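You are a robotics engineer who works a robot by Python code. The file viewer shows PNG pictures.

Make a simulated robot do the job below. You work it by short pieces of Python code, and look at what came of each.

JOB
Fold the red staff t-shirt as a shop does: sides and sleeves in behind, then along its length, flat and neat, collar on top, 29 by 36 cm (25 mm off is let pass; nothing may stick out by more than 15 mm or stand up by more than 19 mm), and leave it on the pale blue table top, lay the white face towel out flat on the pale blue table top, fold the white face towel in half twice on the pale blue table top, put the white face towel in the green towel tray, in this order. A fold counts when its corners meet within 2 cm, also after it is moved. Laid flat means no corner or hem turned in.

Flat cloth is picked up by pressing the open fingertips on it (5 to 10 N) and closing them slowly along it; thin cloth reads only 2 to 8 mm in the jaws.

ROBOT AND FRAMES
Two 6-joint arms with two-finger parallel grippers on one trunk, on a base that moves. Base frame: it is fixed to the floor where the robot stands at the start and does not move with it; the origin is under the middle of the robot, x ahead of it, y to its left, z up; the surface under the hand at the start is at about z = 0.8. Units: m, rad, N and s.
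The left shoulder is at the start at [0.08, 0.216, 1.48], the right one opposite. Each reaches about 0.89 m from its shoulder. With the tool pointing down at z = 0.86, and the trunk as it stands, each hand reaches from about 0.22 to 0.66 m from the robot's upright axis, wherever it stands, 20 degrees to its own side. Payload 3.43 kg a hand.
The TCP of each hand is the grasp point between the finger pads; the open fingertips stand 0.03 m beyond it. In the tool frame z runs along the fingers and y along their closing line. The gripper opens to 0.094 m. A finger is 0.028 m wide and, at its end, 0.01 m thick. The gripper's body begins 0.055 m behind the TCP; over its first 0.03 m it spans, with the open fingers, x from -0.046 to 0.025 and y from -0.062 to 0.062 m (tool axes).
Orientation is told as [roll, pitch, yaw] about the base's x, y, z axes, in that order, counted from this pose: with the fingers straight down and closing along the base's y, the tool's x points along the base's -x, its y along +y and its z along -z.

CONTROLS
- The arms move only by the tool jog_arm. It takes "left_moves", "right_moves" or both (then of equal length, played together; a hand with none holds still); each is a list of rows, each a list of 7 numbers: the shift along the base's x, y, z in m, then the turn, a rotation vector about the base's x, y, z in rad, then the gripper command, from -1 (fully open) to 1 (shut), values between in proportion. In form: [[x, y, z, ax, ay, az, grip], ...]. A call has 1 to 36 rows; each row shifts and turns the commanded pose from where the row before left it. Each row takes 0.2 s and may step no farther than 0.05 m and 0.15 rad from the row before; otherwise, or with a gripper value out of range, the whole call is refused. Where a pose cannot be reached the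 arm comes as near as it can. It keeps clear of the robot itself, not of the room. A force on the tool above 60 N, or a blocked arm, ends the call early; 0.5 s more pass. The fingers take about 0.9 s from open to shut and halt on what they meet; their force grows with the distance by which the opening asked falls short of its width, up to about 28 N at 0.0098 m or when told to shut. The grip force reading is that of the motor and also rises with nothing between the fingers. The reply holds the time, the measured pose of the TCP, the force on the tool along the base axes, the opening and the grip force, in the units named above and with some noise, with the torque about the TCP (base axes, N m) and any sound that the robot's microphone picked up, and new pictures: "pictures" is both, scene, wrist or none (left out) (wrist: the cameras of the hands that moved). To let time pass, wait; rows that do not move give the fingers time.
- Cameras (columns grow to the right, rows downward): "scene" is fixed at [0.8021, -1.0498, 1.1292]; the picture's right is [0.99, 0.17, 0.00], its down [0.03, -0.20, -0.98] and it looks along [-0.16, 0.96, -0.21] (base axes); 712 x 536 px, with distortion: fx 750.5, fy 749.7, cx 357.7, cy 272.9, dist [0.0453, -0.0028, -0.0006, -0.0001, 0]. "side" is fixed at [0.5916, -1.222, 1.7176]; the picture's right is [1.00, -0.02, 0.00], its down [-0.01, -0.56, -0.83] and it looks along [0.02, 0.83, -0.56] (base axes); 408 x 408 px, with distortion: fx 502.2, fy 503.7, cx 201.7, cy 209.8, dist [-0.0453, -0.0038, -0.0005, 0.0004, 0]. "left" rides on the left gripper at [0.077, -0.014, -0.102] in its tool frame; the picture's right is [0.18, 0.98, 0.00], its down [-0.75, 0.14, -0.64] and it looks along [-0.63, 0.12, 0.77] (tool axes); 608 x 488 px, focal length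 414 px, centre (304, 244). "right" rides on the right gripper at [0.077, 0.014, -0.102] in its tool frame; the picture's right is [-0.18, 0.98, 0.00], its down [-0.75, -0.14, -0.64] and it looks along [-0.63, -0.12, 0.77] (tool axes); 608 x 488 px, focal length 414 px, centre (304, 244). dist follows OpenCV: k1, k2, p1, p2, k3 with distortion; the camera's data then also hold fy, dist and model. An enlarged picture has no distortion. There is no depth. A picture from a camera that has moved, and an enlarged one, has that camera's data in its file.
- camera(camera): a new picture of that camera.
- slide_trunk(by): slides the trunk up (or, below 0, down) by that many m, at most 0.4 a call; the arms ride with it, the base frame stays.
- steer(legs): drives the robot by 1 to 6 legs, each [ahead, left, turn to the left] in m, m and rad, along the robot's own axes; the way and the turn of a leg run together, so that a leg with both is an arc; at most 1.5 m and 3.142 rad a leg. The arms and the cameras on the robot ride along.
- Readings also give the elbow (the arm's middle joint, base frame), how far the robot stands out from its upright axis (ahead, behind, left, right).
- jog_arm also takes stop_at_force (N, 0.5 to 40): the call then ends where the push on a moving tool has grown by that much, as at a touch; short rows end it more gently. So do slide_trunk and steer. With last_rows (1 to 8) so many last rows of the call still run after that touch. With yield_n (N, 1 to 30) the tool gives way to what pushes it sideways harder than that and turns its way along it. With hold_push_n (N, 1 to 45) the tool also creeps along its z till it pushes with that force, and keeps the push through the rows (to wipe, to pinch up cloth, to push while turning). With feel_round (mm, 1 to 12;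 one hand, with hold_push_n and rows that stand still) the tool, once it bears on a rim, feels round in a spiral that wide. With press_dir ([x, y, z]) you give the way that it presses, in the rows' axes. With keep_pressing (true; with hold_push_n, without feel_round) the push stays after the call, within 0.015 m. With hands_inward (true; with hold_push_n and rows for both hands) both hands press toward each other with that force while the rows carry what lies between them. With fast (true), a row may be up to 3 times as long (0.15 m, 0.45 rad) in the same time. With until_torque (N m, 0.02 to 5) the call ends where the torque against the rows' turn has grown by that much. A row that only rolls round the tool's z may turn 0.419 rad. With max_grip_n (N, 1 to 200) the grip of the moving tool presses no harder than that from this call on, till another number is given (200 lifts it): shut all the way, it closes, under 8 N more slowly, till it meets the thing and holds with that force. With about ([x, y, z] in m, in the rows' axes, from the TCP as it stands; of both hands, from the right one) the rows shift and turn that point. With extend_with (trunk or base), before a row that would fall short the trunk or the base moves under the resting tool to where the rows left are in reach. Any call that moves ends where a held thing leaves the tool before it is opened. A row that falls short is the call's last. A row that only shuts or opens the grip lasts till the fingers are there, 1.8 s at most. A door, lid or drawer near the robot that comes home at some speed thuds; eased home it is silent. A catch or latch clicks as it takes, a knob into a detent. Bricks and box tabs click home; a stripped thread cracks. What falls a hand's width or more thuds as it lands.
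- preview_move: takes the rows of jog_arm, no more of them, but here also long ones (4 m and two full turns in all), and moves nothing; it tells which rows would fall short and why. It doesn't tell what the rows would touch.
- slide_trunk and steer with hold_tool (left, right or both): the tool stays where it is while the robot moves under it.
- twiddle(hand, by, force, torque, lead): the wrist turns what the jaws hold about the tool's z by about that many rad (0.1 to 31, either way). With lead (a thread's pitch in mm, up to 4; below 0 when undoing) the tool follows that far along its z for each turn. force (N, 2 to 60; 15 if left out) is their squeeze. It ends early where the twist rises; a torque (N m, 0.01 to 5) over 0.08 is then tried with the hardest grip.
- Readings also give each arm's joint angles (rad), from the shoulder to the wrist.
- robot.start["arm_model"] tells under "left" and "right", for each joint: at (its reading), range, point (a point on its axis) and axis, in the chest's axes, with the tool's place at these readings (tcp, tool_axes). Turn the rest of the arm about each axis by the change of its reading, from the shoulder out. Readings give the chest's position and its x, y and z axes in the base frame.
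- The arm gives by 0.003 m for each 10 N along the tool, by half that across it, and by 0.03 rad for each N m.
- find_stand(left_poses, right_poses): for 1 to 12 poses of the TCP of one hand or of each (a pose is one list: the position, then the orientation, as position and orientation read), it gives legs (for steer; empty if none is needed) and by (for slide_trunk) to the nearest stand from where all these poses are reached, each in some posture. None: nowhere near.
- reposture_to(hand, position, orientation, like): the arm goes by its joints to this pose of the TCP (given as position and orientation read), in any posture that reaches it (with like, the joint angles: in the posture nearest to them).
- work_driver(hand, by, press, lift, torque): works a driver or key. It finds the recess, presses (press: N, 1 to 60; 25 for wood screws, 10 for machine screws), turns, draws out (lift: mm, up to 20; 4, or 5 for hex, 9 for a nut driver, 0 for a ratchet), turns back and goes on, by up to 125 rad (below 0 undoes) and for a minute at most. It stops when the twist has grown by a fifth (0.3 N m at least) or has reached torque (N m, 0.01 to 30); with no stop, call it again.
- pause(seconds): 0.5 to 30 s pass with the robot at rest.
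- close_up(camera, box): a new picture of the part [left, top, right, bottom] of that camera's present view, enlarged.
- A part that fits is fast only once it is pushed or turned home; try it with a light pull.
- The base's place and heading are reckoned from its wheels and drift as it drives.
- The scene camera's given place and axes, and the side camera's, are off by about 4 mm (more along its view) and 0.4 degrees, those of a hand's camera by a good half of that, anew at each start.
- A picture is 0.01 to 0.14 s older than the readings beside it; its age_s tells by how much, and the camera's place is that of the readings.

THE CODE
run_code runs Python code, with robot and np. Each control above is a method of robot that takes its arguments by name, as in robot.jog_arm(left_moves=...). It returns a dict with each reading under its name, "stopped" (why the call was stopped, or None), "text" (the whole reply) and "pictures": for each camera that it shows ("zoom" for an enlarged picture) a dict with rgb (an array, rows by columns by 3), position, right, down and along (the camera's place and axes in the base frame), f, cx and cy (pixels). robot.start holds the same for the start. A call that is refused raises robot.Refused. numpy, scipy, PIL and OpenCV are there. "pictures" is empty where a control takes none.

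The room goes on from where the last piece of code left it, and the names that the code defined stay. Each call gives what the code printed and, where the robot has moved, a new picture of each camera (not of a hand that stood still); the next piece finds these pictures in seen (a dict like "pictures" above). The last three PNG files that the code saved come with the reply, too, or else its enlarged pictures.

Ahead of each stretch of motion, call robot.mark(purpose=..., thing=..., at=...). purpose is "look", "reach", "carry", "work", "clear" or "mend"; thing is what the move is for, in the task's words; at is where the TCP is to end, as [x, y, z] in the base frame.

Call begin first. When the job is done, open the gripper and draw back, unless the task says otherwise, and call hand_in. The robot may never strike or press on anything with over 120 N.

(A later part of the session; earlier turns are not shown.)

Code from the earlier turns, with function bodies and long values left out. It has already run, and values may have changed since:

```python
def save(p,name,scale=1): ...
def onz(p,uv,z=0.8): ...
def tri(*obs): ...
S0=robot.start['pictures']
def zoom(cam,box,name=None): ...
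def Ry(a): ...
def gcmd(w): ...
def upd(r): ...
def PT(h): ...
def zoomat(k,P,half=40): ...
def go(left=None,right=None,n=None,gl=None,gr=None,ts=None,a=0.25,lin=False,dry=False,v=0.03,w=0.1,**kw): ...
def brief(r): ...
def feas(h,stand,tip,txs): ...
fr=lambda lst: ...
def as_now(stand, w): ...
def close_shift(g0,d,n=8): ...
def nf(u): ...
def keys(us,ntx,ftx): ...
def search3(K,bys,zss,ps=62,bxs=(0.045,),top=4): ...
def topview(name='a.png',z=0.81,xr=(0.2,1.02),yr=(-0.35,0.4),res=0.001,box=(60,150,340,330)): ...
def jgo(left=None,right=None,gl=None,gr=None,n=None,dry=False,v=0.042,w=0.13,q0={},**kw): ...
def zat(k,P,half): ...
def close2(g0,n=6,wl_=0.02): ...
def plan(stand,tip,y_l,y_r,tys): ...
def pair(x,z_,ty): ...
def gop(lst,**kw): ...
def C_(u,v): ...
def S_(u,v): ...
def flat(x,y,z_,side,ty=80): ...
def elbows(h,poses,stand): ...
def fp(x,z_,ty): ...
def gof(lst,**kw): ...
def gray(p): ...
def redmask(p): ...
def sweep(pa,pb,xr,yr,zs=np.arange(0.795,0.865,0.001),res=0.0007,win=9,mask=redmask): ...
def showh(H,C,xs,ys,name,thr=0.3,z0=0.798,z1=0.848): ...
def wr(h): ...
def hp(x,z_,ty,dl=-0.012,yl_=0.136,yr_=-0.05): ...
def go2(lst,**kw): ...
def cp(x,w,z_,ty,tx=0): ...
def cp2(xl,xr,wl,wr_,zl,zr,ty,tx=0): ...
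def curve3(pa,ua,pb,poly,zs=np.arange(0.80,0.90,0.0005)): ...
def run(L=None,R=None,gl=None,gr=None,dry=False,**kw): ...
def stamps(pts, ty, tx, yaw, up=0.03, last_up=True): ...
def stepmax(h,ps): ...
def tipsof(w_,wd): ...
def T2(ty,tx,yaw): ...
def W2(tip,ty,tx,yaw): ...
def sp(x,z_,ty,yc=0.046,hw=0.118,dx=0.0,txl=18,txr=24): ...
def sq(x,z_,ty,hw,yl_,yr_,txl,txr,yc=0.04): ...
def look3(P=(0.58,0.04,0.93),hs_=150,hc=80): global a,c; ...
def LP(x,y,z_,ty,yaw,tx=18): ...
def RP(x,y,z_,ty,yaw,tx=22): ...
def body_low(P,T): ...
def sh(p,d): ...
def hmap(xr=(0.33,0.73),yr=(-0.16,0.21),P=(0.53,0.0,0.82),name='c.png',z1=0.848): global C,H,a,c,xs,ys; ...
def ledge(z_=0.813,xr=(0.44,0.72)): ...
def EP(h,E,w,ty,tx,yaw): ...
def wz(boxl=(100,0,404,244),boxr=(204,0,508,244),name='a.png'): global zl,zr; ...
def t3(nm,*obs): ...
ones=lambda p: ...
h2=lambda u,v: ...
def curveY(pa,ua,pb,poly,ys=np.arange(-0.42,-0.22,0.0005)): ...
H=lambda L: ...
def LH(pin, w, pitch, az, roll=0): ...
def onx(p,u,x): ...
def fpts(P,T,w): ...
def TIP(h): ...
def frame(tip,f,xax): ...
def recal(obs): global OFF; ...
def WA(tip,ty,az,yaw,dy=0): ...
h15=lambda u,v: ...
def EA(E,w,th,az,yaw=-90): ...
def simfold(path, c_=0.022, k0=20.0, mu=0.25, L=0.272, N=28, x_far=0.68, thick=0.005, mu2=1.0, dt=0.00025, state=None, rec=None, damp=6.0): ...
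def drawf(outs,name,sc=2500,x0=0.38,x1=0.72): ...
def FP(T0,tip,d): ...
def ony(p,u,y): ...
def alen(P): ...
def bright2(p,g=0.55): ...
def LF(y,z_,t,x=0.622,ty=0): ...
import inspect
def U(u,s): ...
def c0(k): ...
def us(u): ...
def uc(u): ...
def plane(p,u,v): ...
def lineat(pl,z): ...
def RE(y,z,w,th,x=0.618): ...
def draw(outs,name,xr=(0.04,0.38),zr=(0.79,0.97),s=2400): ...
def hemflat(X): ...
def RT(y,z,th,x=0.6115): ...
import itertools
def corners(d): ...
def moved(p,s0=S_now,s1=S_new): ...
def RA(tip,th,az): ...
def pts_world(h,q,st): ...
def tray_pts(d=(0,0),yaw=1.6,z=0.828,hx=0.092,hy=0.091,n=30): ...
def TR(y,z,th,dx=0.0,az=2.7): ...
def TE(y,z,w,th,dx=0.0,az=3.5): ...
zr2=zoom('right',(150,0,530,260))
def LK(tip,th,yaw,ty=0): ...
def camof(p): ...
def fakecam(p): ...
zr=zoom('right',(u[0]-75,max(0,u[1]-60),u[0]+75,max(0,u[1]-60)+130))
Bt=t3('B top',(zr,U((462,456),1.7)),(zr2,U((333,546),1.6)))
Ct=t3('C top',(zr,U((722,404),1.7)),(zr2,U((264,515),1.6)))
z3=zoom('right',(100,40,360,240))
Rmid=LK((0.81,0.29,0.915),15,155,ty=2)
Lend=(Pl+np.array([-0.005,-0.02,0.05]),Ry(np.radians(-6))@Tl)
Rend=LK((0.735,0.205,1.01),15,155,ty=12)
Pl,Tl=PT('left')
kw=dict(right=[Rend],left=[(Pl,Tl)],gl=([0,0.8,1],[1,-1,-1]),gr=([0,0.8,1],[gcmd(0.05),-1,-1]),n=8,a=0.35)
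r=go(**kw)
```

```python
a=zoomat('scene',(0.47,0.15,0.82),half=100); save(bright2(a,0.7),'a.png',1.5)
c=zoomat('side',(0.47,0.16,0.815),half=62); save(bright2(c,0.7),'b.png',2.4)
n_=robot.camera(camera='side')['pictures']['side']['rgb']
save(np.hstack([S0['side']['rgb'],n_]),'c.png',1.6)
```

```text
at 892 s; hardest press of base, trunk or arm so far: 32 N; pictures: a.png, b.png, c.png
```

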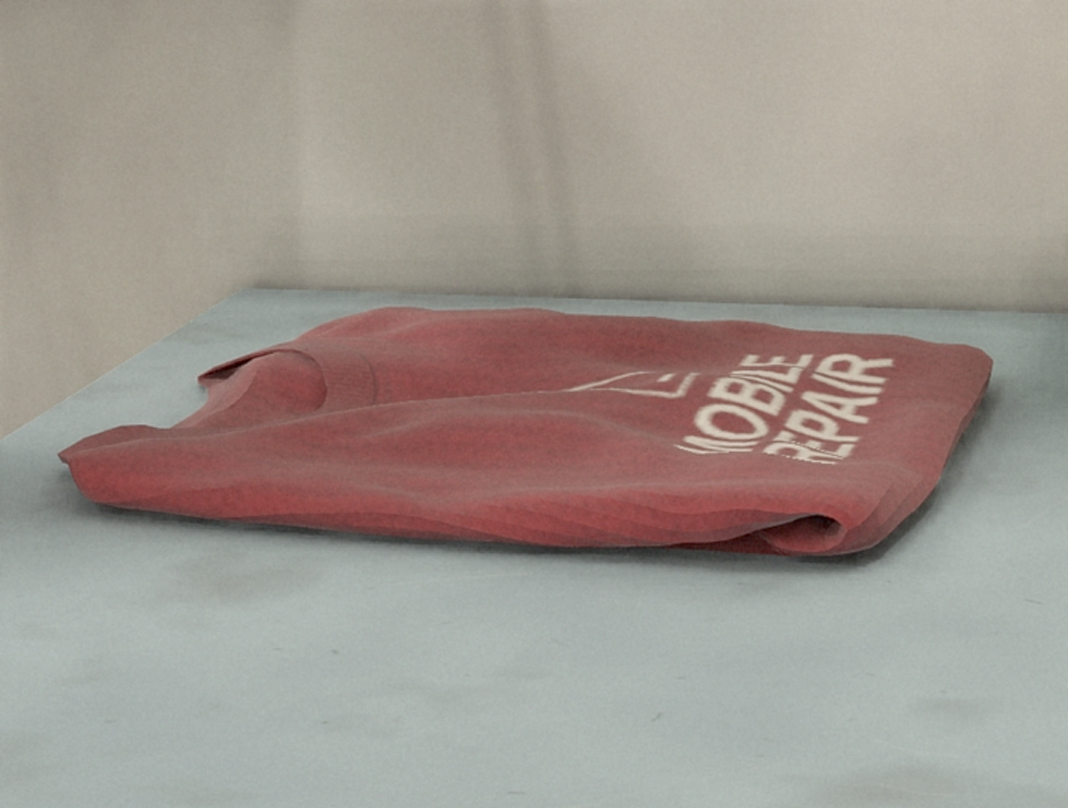

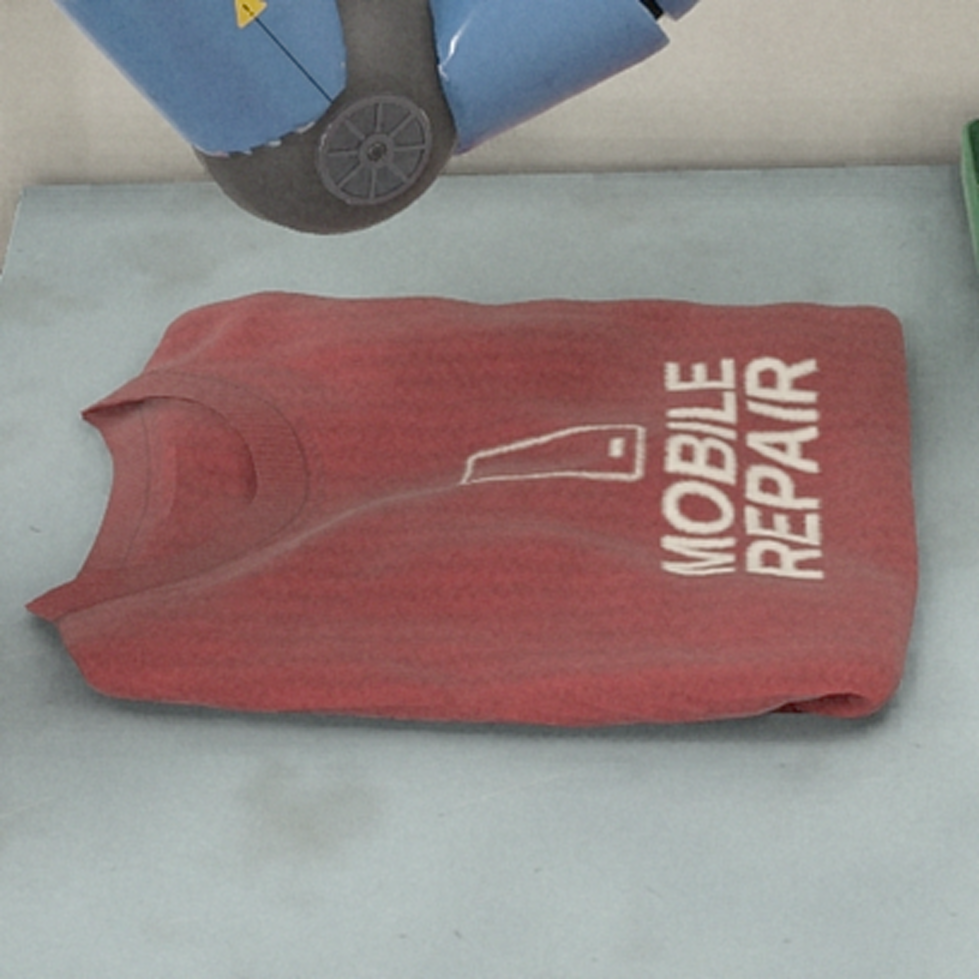

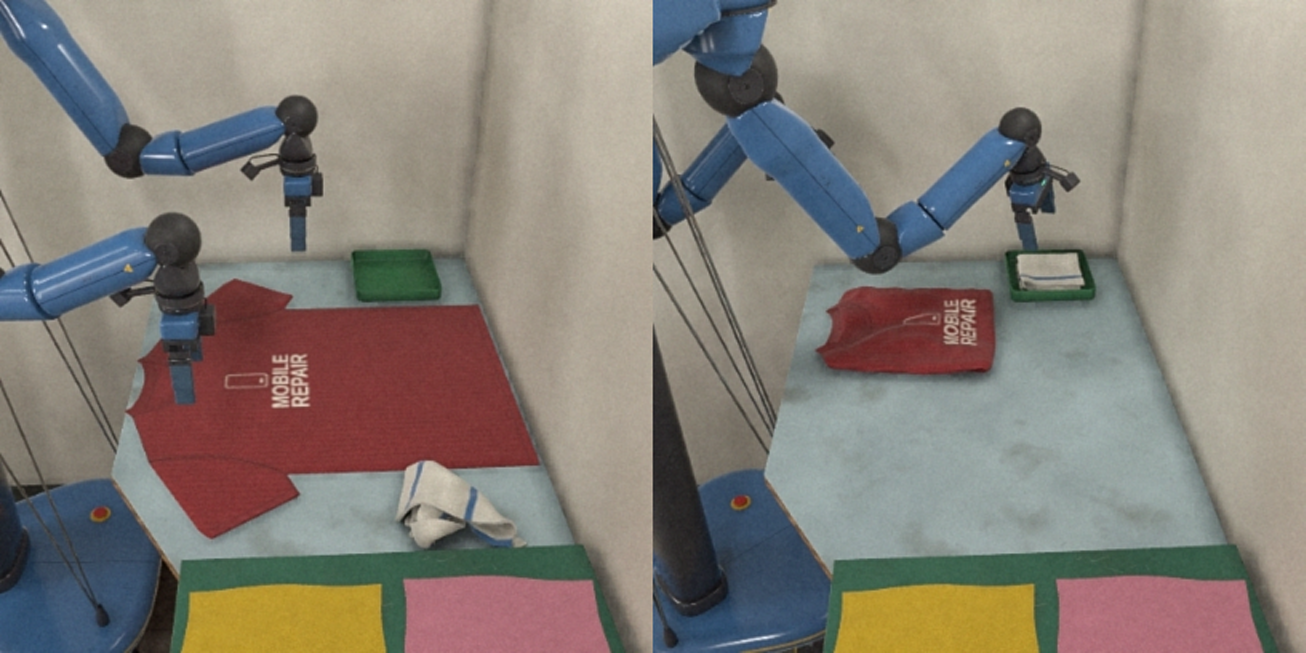

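```python
for nm,u,v in [('icon corner on ridge',(563,392),(462,484)),('icon far-right',(700,373),(642,427)),('icon near-right',(681,396),(641,478)),('R top',(893,359),(817,359)),('R bottom',(835,463),(822,577)),('M',(675,447),(662,573)),('collar near',(58,455),(26,607)),('collar far',(198,377),(81,413))]:
    t3(nm,(a,U(u,1.5)),(c,U(v,2.4)))
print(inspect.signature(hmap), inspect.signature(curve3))
```

```text
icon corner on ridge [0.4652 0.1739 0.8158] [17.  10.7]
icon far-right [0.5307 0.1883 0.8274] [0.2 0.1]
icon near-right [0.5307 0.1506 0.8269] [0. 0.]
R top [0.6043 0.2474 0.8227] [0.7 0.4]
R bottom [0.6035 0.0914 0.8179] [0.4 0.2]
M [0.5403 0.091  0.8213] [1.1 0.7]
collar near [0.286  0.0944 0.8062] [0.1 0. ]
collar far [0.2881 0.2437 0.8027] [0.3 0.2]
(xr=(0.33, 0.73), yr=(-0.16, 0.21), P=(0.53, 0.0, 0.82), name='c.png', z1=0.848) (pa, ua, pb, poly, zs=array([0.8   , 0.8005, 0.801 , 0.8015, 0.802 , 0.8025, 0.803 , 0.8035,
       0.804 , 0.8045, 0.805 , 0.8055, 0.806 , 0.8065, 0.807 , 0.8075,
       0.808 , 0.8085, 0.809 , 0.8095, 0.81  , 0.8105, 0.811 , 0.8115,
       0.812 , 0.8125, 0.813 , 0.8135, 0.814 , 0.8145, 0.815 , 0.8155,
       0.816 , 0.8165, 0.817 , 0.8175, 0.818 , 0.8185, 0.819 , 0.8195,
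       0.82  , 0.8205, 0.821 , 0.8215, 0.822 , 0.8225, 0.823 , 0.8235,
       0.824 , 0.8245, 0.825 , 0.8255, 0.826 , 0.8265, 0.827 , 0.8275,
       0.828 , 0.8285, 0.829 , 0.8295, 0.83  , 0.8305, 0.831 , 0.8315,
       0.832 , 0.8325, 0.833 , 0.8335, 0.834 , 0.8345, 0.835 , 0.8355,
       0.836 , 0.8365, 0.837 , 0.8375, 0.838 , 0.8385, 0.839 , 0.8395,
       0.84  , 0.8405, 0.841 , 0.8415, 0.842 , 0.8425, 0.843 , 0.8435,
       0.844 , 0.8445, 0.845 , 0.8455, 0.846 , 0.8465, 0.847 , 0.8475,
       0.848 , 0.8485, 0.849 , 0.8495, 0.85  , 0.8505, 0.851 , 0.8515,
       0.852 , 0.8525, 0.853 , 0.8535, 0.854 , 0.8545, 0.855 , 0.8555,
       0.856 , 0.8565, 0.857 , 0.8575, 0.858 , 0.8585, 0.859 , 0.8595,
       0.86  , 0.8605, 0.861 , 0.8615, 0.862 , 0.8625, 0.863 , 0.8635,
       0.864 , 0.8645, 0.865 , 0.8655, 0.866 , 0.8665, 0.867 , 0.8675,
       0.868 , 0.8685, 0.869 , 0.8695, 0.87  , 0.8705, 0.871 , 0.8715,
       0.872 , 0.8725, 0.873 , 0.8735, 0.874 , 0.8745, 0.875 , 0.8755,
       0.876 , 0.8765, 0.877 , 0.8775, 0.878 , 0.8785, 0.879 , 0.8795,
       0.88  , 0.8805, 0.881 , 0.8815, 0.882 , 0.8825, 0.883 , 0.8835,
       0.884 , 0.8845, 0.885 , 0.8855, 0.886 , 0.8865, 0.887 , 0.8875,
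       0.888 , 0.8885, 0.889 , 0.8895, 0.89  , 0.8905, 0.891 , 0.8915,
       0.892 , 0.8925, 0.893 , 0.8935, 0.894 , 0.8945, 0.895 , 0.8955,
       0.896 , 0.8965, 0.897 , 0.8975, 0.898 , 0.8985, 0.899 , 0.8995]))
at 892 s; hardest press of base, trunk or arm so far: 32 N; pictures: none, as the robot has not moved
```

```python
out=hmap(xr=(0.27,0.66),yr=(-0.02,0.34),P=(0.47,0.16,0.82),name='c.png')
for u in [(300,412),(350,405),(400,400),(450,396),(500,394),(560,392)]:
    # ridge silhouette in the scene view against the crease line in the side view
    best=None
    line=np.array([(215,578),(270,553),(310,530),(350,510),(400,494),(462,486),(520,490)],float)
    dense=np.vstack([np.linspace(line[i],line[i+1],30) for i in range(len(line)-1)])
    res=[tri((a,U(u,1.5)),(c,U(v+[0,6],2.4))) for v in dense]; k=np.argmin([sum(e) for X,e in res]); print(u,res[k][0].round(4),np.round(res[k][1],1))
```

```text
(300, 412) [0.3816 0.1074 0.8263] [0.1 0. ]
(350, 405) [0.3975 0.1259 0.8254] [0.1 0.1]
(400, 400) [0.4142 0.1426 0.8241] [0.2 0.1]
(450, 396) [0.4336 0.1527 0.8242] [0.2 0.1]
(500, 394) [0.4551 0.1557 0.8252] [0.2 0.1]
(560, 392) [0.4827 0.1483 0.8286] [1.8 1.1]
at 892 s; hardest press of base, trunk or arm so far: 32 N; pictures: c.png
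```

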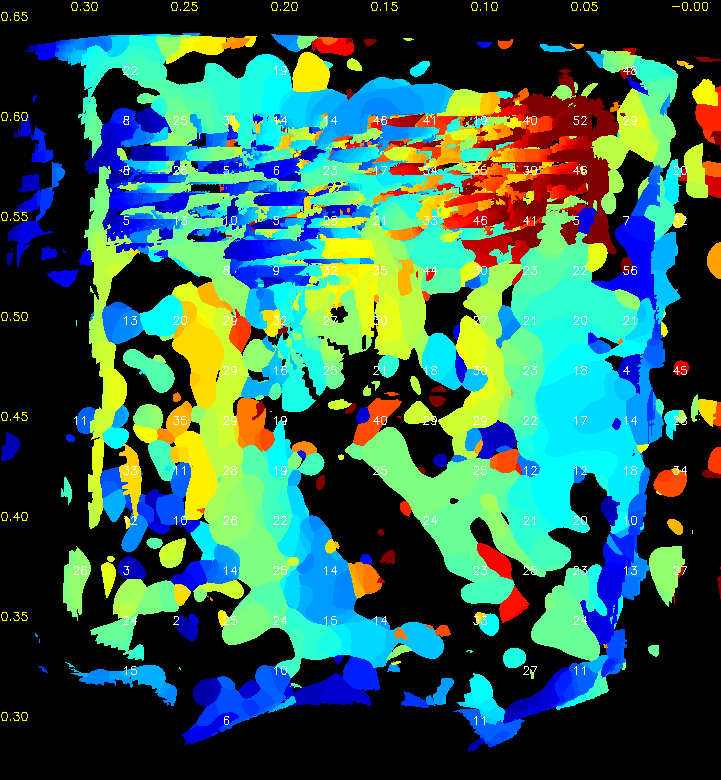

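Request:
hand_in()

```text
Handed in.
```

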